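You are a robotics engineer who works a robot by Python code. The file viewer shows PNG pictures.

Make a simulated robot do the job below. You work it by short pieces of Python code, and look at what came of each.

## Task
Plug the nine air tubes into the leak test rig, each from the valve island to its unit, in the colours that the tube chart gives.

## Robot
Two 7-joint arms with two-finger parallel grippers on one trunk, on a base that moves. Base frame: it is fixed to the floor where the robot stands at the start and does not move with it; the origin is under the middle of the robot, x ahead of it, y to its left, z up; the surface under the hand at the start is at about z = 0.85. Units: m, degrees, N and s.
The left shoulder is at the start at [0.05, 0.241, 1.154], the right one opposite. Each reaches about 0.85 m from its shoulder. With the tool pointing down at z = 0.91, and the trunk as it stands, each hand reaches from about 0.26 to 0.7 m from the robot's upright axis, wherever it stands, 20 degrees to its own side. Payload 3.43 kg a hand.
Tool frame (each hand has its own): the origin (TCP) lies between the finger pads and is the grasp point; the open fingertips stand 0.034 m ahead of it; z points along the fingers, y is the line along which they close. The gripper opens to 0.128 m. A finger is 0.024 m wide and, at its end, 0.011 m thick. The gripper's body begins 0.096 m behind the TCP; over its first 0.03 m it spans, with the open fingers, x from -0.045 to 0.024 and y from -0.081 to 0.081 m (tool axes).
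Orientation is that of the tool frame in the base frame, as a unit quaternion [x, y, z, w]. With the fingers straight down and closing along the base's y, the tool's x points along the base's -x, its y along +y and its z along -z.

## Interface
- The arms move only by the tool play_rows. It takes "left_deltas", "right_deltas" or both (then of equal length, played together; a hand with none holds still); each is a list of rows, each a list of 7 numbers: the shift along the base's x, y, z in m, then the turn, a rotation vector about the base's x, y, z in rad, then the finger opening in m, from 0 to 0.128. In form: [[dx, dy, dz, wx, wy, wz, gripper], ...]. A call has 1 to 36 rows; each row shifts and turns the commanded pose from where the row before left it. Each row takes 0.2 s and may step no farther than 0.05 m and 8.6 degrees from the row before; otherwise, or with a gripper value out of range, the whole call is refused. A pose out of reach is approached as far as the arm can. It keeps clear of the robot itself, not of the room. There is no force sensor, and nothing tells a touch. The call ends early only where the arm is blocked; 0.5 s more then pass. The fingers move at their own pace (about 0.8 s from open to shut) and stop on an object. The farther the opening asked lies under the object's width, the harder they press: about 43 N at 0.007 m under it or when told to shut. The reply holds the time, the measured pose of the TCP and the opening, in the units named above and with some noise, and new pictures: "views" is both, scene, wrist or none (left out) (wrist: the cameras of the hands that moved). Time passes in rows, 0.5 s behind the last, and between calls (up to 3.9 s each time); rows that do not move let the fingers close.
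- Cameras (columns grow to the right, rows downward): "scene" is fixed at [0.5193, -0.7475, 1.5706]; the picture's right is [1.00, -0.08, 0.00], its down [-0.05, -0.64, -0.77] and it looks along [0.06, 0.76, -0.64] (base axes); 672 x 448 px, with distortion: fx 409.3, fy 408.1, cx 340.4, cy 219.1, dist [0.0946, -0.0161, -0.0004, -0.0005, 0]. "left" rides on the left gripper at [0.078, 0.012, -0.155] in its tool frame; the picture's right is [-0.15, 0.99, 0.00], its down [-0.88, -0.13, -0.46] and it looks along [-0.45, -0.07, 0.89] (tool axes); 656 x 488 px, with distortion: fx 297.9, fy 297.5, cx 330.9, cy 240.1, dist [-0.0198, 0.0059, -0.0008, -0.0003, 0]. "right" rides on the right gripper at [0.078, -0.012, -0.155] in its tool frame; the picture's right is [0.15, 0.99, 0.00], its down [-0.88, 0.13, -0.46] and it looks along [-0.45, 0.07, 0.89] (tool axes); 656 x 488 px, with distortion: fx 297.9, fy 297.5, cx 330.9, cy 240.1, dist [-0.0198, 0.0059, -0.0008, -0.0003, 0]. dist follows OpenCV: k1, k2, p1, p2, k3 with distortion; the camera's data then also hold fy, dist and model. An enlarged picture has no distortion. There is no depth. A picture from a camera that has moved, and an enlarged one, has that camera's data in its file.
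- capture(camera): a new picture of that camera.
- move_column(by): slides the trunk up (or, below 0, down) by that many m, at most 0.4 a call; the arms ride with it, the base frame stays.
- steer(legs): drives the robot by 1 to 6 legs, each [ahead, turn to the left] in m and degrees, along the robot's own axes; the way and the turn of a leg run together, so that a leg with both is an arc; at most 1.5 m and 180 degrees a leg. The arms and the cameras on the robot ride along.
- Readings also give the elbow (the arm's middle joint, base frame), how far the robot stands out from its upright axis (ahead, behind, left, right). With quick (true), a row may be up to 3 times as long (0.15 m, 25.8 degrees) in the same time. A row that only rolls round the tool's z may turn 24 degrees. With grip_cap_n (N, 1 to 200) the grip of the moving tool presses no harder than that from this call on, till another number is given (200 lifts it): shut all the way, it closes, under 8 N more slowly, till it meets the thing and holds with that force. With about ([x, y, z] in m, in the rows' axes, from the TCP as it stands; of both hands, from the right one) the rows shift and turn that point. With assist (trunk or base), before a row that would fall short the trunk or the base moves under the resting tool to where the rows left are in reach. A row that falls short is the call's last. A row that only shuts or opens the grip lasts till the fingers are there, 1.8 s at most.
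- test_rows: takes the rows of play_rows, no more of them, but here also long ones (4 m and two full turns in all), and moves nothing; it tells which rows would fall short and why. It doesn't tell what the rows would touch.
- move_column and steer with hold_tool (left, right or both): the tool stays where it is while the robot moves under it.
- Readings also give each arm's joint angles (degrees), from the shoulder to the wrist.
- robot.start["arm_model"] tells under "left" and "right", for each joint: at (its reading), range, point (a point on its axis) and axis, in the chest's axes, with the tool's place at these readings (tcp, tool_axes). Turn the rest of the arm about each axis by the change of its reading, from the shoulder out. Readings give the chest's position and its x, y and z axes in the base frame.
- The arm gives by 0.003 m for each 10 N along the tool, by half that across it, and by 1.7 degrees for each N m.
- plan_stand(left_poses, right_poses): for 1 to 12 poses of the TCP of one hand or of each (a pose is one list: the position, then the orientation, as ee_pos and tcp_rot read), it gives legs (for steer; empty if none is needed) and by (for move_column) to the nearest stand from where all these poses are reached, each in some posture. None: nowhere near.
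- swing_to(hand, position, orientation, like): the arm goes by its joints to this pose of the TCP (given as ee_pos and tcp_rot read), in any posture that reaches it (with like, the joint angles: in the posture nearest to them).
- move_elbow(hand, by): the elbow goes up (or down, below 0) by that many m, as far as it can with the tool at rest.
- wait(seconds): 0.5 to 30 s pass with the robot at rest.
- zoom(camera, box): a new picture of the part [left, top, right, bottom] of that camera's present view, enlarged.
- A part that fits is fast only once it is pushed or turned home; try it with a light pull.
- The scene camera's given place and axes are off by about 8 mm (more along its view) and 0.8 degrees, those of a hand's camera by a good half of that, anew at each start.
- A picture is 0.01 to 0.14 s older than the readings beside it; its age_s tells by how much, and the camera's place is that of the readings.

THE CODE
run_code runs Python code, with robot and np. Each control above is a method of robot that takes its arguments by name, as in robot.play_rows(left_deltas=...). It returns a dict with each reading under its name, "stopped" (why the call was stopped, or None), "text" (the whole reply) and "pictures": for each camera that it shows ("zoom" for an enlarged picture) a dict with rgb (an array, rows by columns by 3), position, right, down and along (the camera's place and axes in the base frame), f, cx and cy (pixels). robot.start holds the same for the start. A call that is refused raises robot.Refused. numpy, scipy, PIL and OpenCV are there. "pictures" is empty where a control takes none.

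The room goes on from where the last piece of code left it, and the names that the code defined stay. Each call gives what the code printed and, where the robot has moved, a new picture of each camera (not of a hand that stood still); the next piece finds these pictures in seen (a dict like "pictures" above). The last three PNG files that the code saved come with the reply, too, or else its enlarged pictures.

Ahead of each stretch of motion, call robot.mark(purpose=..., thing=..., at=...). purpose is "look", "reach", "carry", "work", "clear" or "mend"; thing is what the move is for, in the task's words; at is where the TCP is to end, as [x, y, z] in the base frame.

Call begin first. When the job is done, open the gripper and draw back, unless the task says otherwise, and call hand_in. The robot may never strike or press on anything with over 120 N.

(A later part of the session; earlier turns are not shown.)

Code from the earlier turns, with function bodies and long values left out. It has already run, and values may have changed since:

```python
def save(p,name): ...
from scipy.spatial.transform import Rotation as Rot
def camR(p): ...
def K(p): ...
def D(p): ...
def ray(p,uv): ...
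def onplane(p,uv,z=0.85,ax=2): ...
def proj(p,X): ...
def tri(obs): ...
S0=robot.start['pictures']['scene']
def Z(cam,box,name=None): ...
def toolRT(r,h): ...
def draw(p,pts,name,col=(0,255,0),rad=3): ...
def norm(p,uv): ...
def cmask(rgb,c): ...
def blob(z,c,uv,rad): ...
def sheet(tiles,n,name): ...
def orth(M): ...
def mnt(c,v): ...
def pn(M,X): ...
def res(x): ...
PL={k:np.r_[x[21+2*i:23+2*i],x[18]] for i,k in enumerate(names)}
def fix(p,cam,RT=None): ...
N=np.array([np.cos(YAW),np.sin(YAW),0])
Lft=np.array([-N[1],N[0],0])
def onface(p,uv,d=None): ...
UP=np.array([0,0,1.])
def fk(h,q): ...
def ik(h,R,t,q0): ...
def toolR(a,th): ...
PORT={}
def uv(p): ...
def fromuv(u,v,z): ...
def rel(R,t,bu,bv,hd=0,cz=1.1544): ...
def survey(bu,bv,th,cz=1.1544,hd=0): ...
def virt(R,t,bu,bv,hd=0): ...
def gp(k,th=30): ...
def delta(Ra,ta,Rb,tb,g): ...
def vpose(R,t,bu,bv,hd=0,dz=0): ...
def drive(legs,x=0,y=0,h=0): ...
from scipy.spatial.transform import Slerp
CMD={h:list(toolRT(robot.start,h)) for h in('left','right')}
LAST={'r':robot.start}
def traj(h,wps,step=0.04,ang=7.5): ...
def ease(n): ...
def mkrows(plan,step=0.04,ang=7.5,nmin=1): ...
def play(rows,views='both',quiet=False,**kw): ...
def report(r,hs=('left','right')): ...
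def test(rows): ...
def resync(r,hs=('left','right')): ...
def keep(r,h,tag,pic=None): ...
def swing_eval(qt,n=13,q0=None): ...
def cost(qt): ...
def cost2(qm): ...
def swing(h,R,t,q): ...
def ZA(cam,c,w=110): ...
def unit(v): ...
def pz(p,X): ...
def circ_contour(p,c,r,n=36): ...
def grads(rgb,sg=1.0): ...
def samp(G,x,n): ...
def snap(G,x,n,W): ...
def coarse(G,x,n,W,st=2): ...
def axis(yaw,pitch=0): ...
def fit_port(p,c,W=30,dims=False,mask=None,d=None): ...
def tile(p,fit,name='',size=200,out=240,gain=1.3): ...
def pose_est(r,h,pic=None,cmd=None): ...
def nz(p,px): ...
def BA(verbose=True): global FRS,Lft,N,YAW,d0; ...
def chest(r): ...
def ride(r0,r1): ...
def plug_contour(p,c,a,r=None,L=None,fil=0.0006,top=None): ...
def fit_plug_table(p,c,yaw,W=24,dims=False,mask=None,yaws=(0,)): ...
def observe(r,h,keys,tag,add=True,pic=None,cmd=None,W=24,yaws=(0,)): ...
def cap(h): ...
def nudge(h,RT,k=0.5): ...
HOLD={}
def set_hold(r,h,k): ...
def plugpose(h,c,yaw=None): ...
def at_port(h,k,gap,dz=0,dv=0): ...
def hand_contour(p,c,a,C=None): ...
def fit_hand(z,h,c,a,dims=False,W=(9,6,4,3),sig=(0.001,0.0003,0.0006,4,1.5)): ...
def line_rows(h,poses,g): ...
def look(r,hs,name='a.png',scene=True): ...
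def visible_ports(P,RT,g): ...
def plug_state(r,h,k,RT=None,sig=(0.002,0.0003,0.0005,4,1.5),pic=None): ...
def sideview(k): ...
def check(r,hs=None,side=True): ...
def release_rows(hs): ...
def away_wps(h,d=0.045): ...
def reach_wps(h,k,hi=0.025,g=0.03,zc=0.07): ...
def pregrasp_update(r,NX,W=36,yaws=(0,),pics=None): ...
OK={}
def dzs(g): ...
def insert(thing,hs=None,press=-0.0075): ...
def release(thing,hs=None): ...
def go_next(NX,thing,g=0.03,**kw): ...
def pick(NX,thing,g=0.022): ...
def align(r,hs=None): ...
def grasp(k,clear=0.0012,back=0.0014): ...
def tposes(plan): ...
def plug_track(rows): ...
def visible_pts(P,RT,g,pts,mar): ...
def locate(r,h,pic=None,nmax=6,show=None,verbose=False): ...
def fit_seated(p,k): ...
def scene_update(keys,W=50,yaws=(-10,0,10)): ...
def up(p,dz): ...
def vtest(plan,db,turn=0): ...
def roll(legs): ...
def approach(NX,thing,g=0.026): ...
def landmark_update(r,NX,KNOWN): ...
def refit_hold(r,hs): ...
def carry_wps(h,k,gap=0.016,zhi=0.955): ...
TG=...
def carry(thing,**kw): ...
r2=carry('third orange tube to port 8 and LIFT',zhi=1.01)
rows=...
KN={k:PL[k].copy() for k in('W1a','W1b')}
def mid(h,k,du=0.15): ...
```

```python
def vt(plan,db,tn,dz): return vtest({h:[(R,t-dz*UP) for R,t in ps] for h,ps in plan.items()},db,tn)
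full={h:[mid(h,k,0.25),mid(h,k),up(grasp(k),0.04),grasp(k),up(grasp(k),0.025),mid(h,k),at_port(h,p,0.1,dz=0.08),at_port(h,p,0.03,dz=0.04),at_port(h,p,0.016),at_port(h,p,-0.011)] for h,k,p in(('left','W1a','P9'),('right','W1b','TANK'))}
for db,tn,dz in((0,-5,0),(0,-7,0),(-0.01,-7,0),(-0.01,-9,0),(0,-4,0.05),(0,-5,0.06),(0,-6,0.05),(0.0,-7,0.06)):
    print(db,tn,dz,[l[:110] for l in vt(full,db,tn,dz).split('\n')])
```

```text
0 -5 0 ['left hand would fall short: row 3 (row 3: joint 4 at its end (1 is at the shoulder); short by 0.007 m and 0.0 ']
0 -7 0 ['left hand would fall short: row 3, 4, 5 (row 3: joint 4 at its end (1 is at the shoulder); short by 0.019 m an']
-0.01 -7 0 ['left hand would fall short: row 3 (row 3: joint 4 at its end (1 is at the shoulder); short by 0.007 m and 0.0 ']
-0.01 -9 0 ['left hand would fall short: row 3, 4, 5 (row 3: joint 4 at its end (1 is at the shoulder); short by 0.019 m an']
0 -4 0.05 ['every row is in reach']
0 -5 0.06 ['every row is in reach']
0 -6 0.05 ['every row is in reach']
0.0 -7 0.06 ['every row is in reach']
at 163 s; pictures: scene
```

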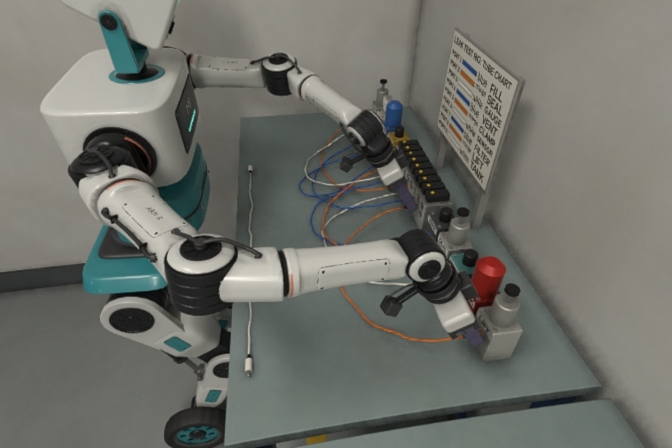

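```python
NX={'left':'W1a','right':'W1b'}; plan={}
for h,k in NX.items():
    Rg,tg=grasp(k); R0,t0=CMD[h]; SL=Slerp([0,1],Rot.from_matrix(np.array([R0,Rg]))); tp=tg+0.07*UP+0.07*N
    plan[h]=away_wps(h)+[(SL(0.35).as_matrix(),t0+(tp-t0)*0.4+0.045*UP,0.026),(Rg,tp,0.026)]
rows=mkrows(plan,step=0.04,ang=7.5)
if test(rows):
    robot.mark(purpose='reach',thing='third white tube, both plugs',at=grasp('W1a')[1].tolist())
    r=play(rows,views='none'); r=roll([[0.0,-5.0]])
    r=robot.move_column(by=0.055,hold_tool='both'); LAST['r']=r; print(r['stopped'],r['chest position']); report(r)
    for h in CMD: nudge(h,pose_est(r,h,cap(h)),0.8)
    r2=approach(NX,'third white tube, both plugs')
    if r2: r=r2
```

```text
left t=166.5 uvz [0.4385 0.3022 0.9574] err mm [-1.4  0.6  0.8] deg [-0.16  0.08  0.12] g 0.026 q [116, 28, -113, 130, -74, 98, 6]
right t=166.5 uvz [ 0.4407 -0.3304  0.9576] err mm [ 0.5 -1.2  1. ] deg [-0.33 -0.2   0.07] g 0.0262 q [107, 79, -106, 135, -106, 112, -40]
None chest [0.135  0.1042 1.1515] [0.1252, 0.1112, -2.6]
None [0.1302, 0.1147, 1.2045]
left t=169.1 uvz [0.4555 0.2759 0.9567] err mm [-0.2  0.8 -0.1] deg [-0.17  0.01 -0.01] g 0.026 q [109, 25, -118, 129, -83, 94, 9]
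right t=169.1 uvz [ 0.3992 -0.3546  0.9575] err mm [-1.2  0.5  0.3] deg [-0.07 -0.02 -0.03] g 0.0262 q [100, 79, -111, 134, -114, 105, -36]
left t=171.1 uvz [0.3723 0.3014 0.911 ] err mm [ 2.4 -0.3 -0.6] deg [ 0.02 -0.   -0.16] g 0.026 q [102, 23, -123, 141, -90, 89, 31]
right t=171.1 uvz [ 0.3712 -0.3291  0.9123] err mm [1.  0.1 0.7] deg [-0.27 -0.3   0.01] g 0.0262 q [92, 78, -116, 141, -124, 101, -30]
  left by  | res 0.0 true-cmd mm [2.6 0.1 0.1] deg [ 0.06 -0.02 -0.08]
  left W1a moved mm [ 0.5 -1.1  0. ] yaw 93.8 (-0.1) r 6.44 L 24.0 good 0.98
  right by  | res 0.0 true-cmd mm [ 1.5 -0.5  1. ] deg [-0.21 -0.26 -0.04]
  right W1b moved mm [-0.  -0.3  0. ] yaw -86.1 (0.3) r 6.50 L 24.1 good 0.95
at 171 s; pictures: scene, right, left, a.png
```

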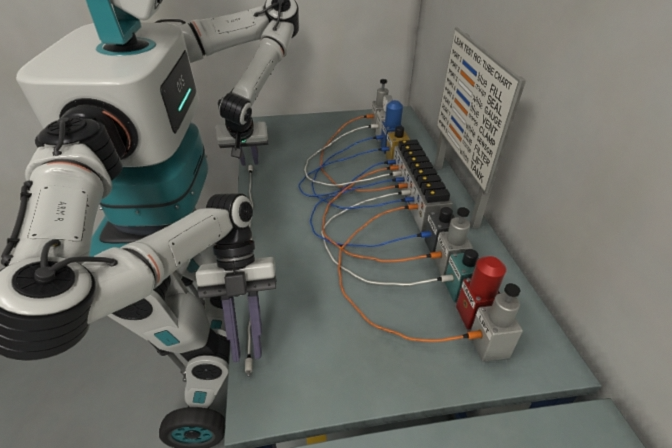

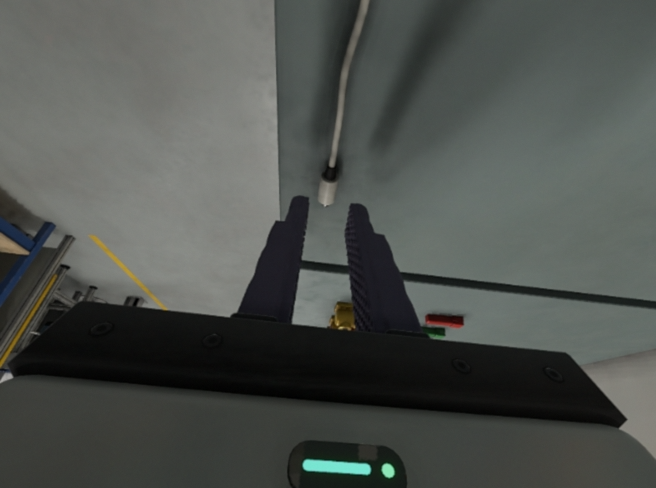

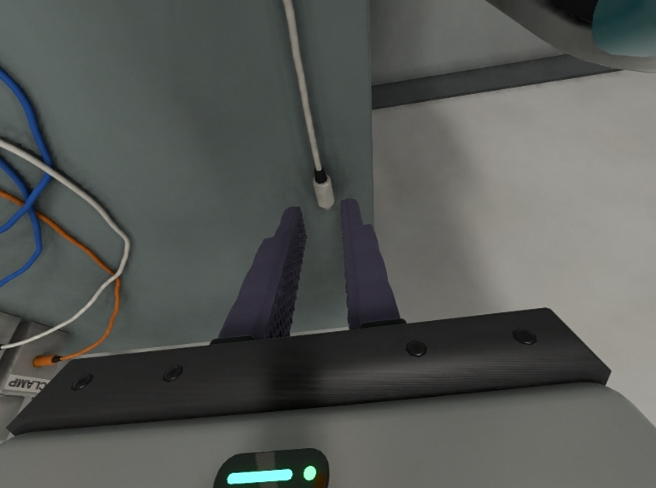

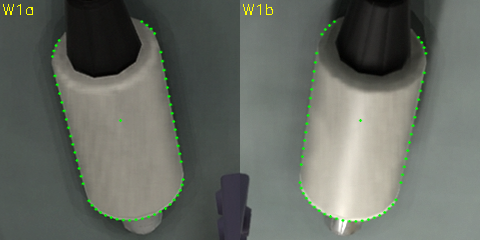

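```python
KN['W1a']=KN['W1a']-0.0004*Lft
landmark_update(r,NX,KN)
r=pick(NX,'third white tube, both plugs',0.022); print(OK)
if all(OK.values()):
    refit_hold(r,NX); TG={'left':'P9','right':'TANK'}
    txt=tposes({h:[w[:2] for w in carry_wps(h,k,zhi=1.01)]+[at_port(h,k,-0.009)] for h,k in TG.items()}); print('press test:',txt)
    if txt.startswith('every'):
        r2=carry('third white tube to port 9 and TANK',zhi=1.01)
        if r2: r=r2
```

```text
left true-cmd [0.1 0.3 0.3] plug shift [ 0.1 -0.1  0. ]
  right true-cmd [0.3 0.  0.1] plug shift [-0. -0.  0.]
left t=172.9 uvz [0.3698 0.3018 0.8869] err mm [-0.2  0.6  0.3] deg [ 0.18  0.   -0.03] g 0.0113 q [98, 21, -127, 139, -95, 87, 33]
right t=172.9 uvz [ 0.3691 -0.3287  0.8861] err mm [-1.   0.6 -0.5] deg [0.38 0.32 0.03] g 0.011 q [88, 77, -118, 139, -128, 97, -29]
  left plug in tool [-0.6  0.  35.2] fit [ 0.11  0.3  -0.02  0.45 -0.15] 0.46
  right plug in tool [-1.5  0.  35.2] fit [-0.25  0.08 -0.09  1.49  0.04] 0.48
{'left': np.True_, 'right': np.True_}
  left prior [-0.8  0.  35.2] fit [ 0.    0.25 -0.02  0.43 -0.14] -> [-0.9 -0.  35. ]
  right prior [-1.1  0.  35.2] fit [ 0.11  0.24 -0.1   1.63  0.03] -> [-1.5 -0.1 34.9]
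press test: every row is in reach
20 rows; collar distance [0.618 0.605 0.591 0.577 0.561 0.544 0.527 0.508 0.488 0.467 0.444 0.422 0.399 0.376 0.349 0.321 0.299 0.29  0.287 0.286]
left t=177.4 uvz [ 0.754  -0.0207  0.9268] err mm [-2.1 -1.5 -1.5] deg [-0.05  0.12  0.2 ] g 0.0112 q [92, -9, -112, 54, -106, 65, -102]
right t=177.4 uvz [ 0.7552 -0.304   0.9278] err mm [-0.6  1.6 -0.2] deg [-0.31  0.08 -0.11] g 0.011 q [89, 48, -103, 74, -100, 50, -155]
  left by SENSOR* SEAL* P7* P6* P4* P3* | res 0.5 true-cmd mm [-0.6 -1.3 -0.5] deg [0.02 0.06 0.28]
  left P9 front-port [-16.8  -1.1   0. ] tip [-6.8 -1.1  0.1] slip [-0.2  0.  -0.   0.4  0.1] err 0.51
  right by LIFT* SENSOR* SEAL* VENT* | res 0.7 true-cmd mm [0.  1.7 0.6] deg [-0.38  0.07 -0.02]
  right TANK front-port [-16.4   1.5   1.4] tip [-6.4  1.5  1.6] slip [-0.4  0.  -0.   1.3  0.1] err 0.57
at 177 s; pictures: scene, right, left, a.png, c.png
```

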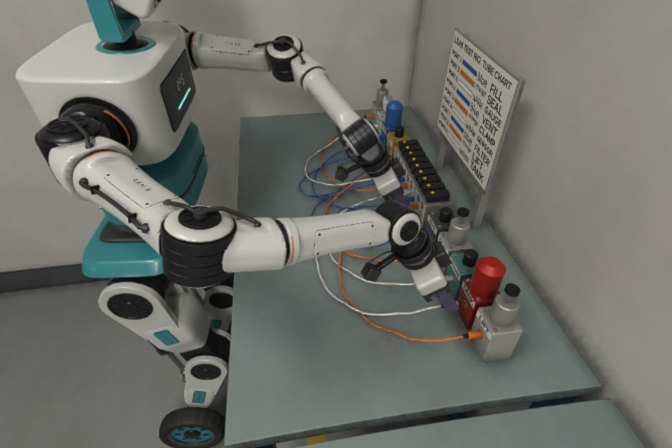

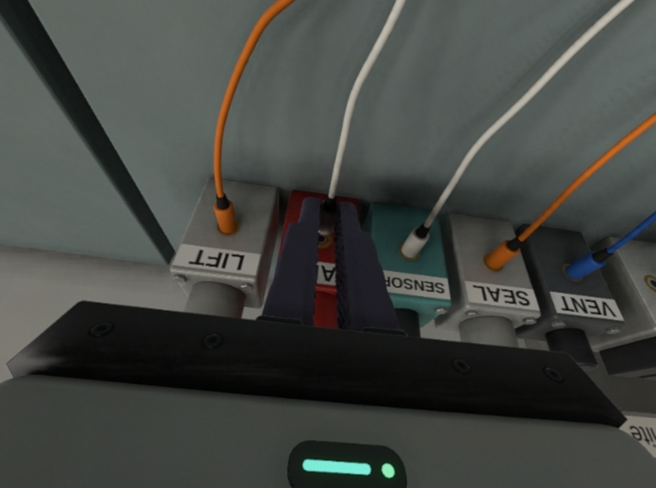

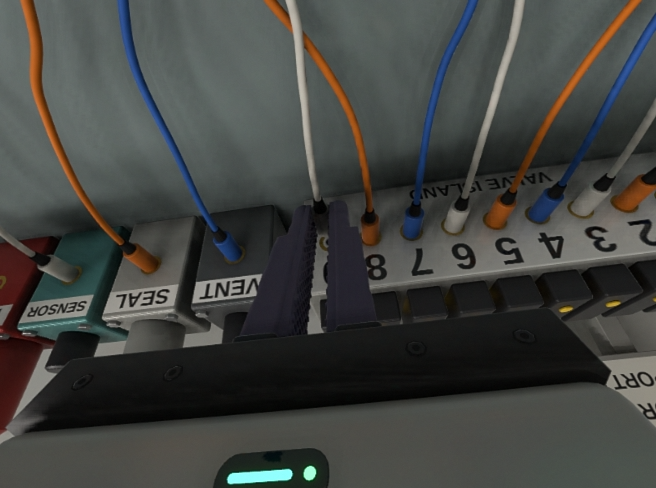

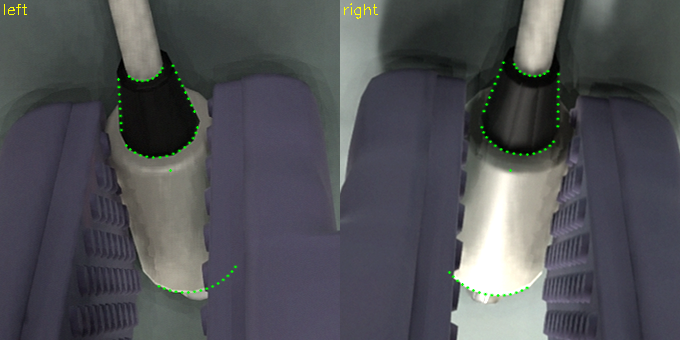

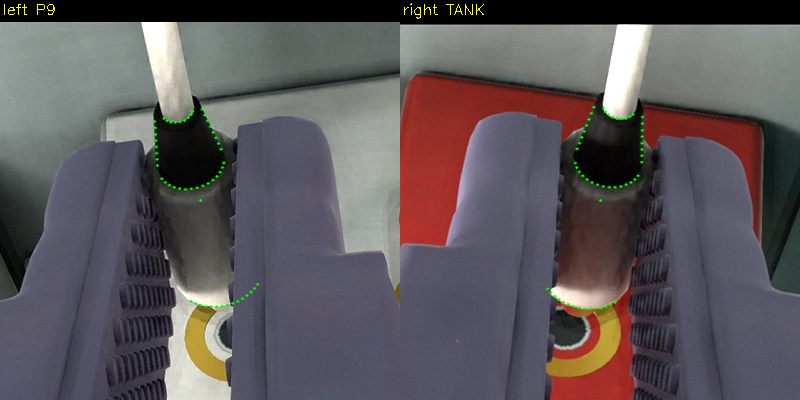

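```python
rows={h:line_rows(h,[at_port(h,k,g,dz=dzs(g)) for g in(0.013,0.010,0.007,0.004,0.001,-0.002,-0.005,-0.0075)],0.0) for h,k in TG.items()}
if all(OK.values()) and test(rows): r,ok=insert('white tube plugs into port 9 and TANK')
```

```text
left by SENSOR* SEAL* P7* P6* P4* P3* | res 1.0 true-cmd mm [-2.8  0.   0.3] deg [-0.01  0.39 -0.26]
  left P9 front-port [-7.5  0.   0.7] tip [ 2.5 -0.   1. ] slip [-0.5  0.1  0.1  1.7  0.1] err 0.37
  right by LIFT* SENSOR* SEAL* VENT* | res 0.7 true-cmd mm [-2.5 -0.1  0.5] deg [0.11 0.34 0.06]
  right TANK front-port [-7.6  0.1  0.9] tip [2.4 0.1 1.1] slip [-0.9  0.1 -0.1  1.6  0.2] err 0.50
  left by SENSOR* SEAL* P7* P6* P4* P3* | res 0.6 true-cmd mm [-7.3 -0.1  1.8] deg [-0.02  0.67 -0.15]
  left P9 front-port [-0.7 -0.   0.7] tip [ 9.3 -0.1  0.8] slip [-0.5  0.1  0.1  1.5  0.1] err 0.43
  right by LIFT* SENSOR* SEAL* VENT* | res 0.8 true-cmd mm [-6.5 -0.1  2. ] deg [0.16 0.87 0.16]
  right TANK front-port [-0.5  0.1  0.8] tip [9.5 0.1 0.8] slip [-1.   0.1 -0.1  1.2  0.2] err 0.44
  left by SENSOR* SEAL* P7* P6* P4* P3* | res 0.9 true-cmd mm [ 2.7  0.3 -0.4] deg [-0.32 -0.45 -0.4 ]
  left P9 front-port [-0.8 -0.   0.7] tip [ 9.2 -0.1  1.1] slip [-0.5  0.1  0.   1.6  0.1] err 0.28
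  right by LIFT* SENSOR* SEAL* VENT* | res 0.8 true-cmd mm [ 3.3 -0.1 -0.3] deg [ 0.28 -0.3   0.2 ]
  right TANK front-port [-0.7  0.1  0.8] tip [9.3 0.1 1.1] slip [-0.9  0.1 -0.1  1.5  0.2] err 0.51
HOLDS
at 180 s; pictures: scene, right, left, a.png
```

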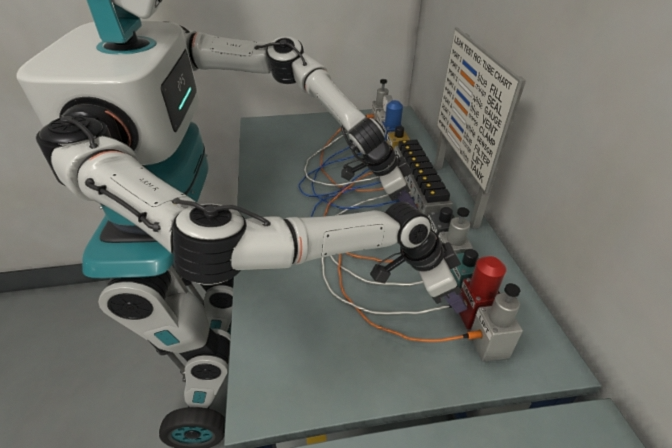

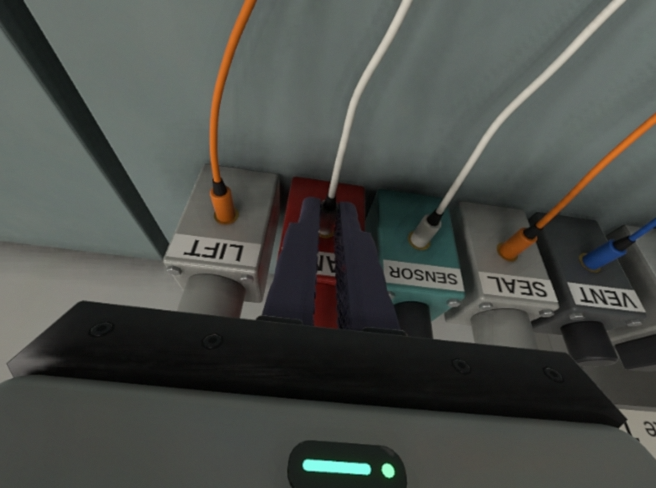

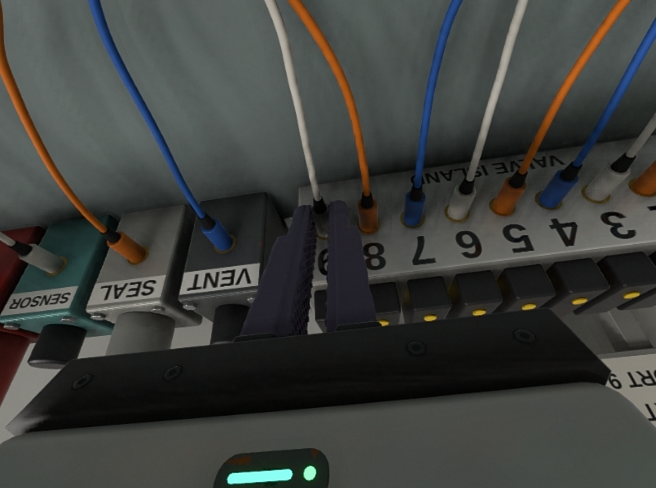

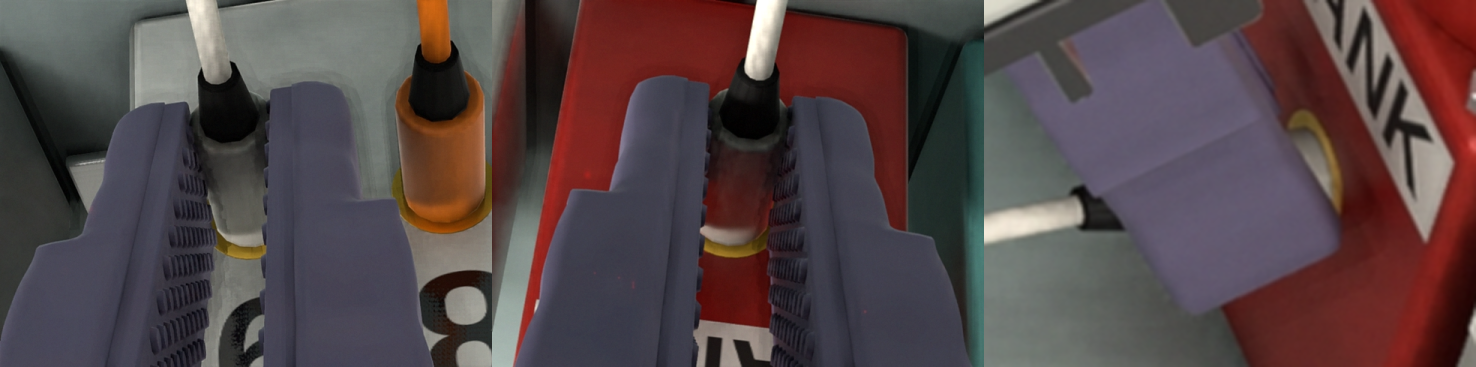

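```python
r=release('white tube plugs'); plan={}
for h,v in(('left',0.25),('right',-0.27)):
    R0,t0=CMD[h]; tp=fromuv(0.58,v,1.04)
    plan[h]=away_wps(h)+[(R0,t0+(tp-t0)*0.4+0.035*UP,0.06),(R0,tp,0.128)]
rows=mkrows(plan,step=0.04)
if test(rows):
    robot.mark(purpose='clear',thing='both hands away from the rig',at=fromuv(0.58,0.25,1.04).tolist())
    r=play(rows)
S=fix(S0,'scene'); tl=[]
for k in ['CLAMP','GAUGE','FILTER','FILL']+['P%d'%i for i in range(1,10)]+['VENT','SEAL','SENSOR','TANK','LIFT']:
    z=ZA('scene',proj(S,PORT[k]-0.012*N),112); p=fix(z,'scene'); x,n,_=plug_contour(p,PORT[k]-0.012*N+0.0002*UP,N)
    f=dict(x=x[::2],px=pz(p,PORT[k]-0.012*N)); tl.append(tile(p,f,k,130,240,1.3))
sheet(tl,6,'a.png'); z=Z('scene',[280,80,540,370],'b.png'); z=Z('scene',[435,25,525,195],'c.png')
```

```text
left by SENSOR* SEAL* P7* P6* P4* P3* | res 0.9 true-cmd mm [ 2.7  0.3 -0.4] deg [-0.32 -0.45 -0.41]
  left P9 front-port [-0.8 -0.   0.7] tip [ 9.2 -0.1  1.1] slip [-0.5  0.1  0.   1.5  0.1] err 0.36
  right by LIFT* SENSOR* SEAL* VENT* | res 0.7 true-cmd mm [ 3.3 -0.1 -0.3] deg [ 0.28 -0.3   0.2 ]
  right TANK front-port [-0.7  0.1  0.8] tip [9.3 0.1 1.1] slip [-0.9  0.1 -0.1  1.5  0.1] err 0.53
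left t=181.9 uvz [ 0.7711 -0.018   0.9286] err mm [-0.4  1.3  0.2] deg [-0.04  0.01 -0.28] g 0.0189 q [91, -10, -111, 49, -105, 63, -106]
right t=181.9 uvz [ 0.7714 -0.3058  0.927 ] err mm [-0.1 -0.3 -0.9] deg [0.32 0.21 0.17] g 0.0192 q [88, 45, -101, 68, -96, 49, -159]
left t=184.7 uvz [0.5793 0.2504 1.04  ] err mm [-0.7  0.4  0. ] deg [ 0.21  0.02 -0.33] g 0.128 q [121, 50, -114, 136, -107, 77, -87]
right t=184.7 uvz [ 0.5787 -0.2711  1.0395] err mm [-1.3 -1.1 -0.5] deg [0.15 0.2  0.37] g 0.1279 q [106, 76, -101, 121, -103, 70, -138]
at 185 s; pictures: scene, right, left, a.png, b.png, c.png
```

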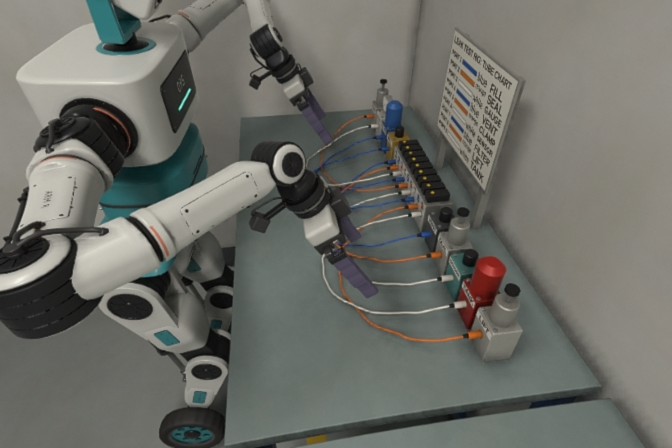

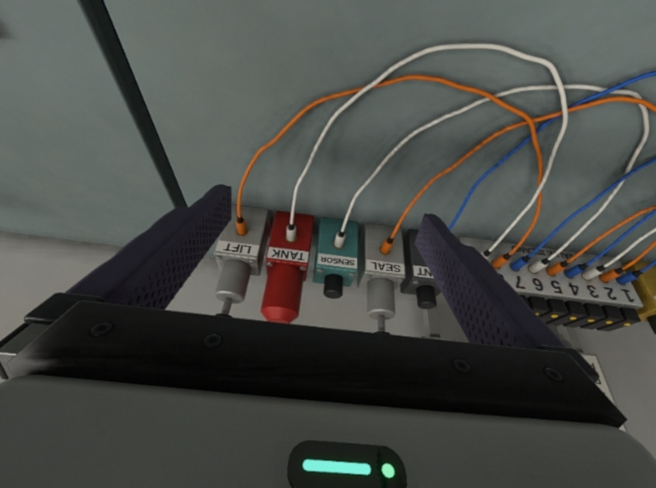

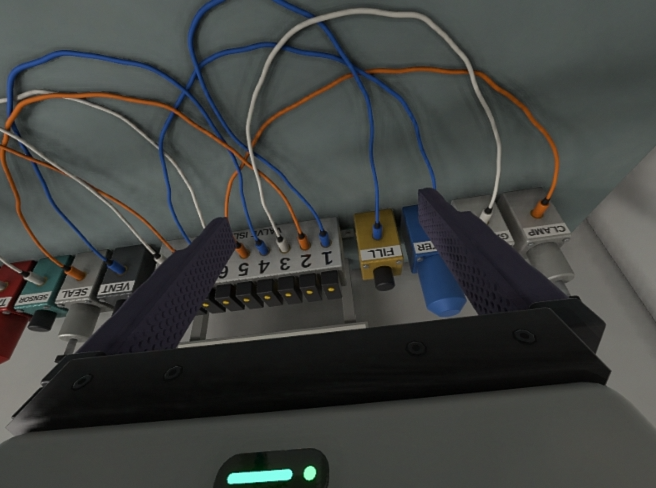

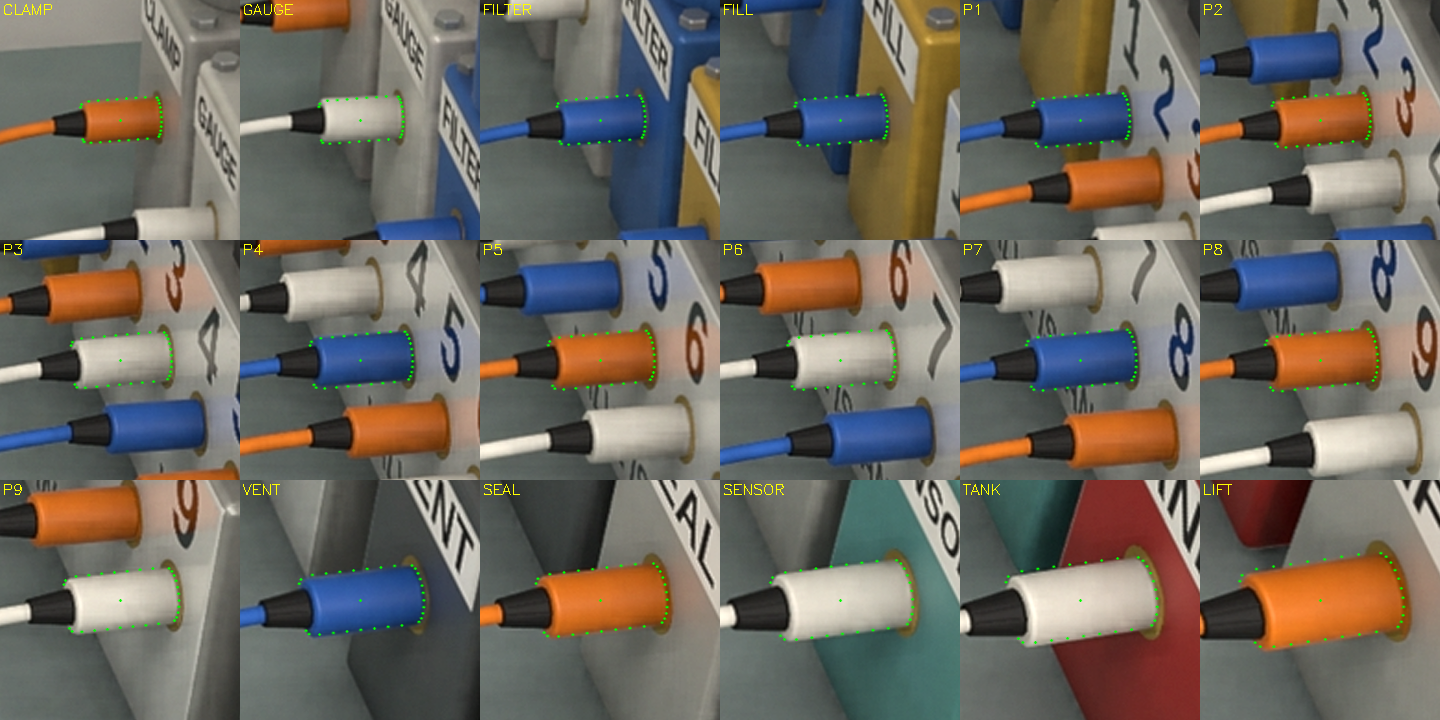

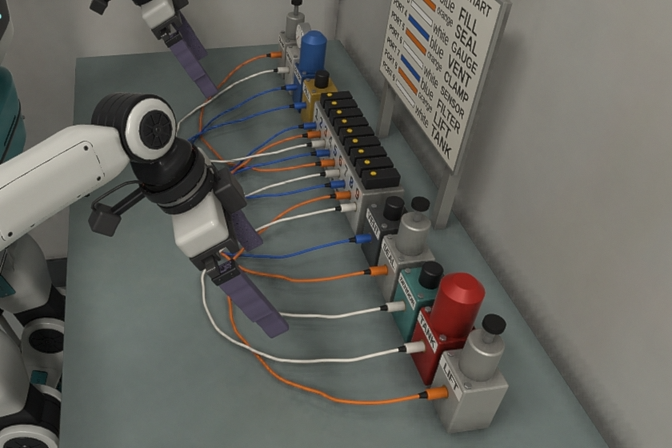

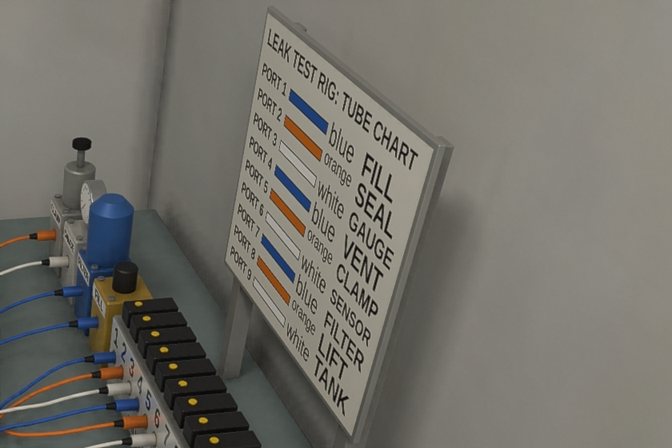

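Request:
hand_in()

```text
Handed in.
```

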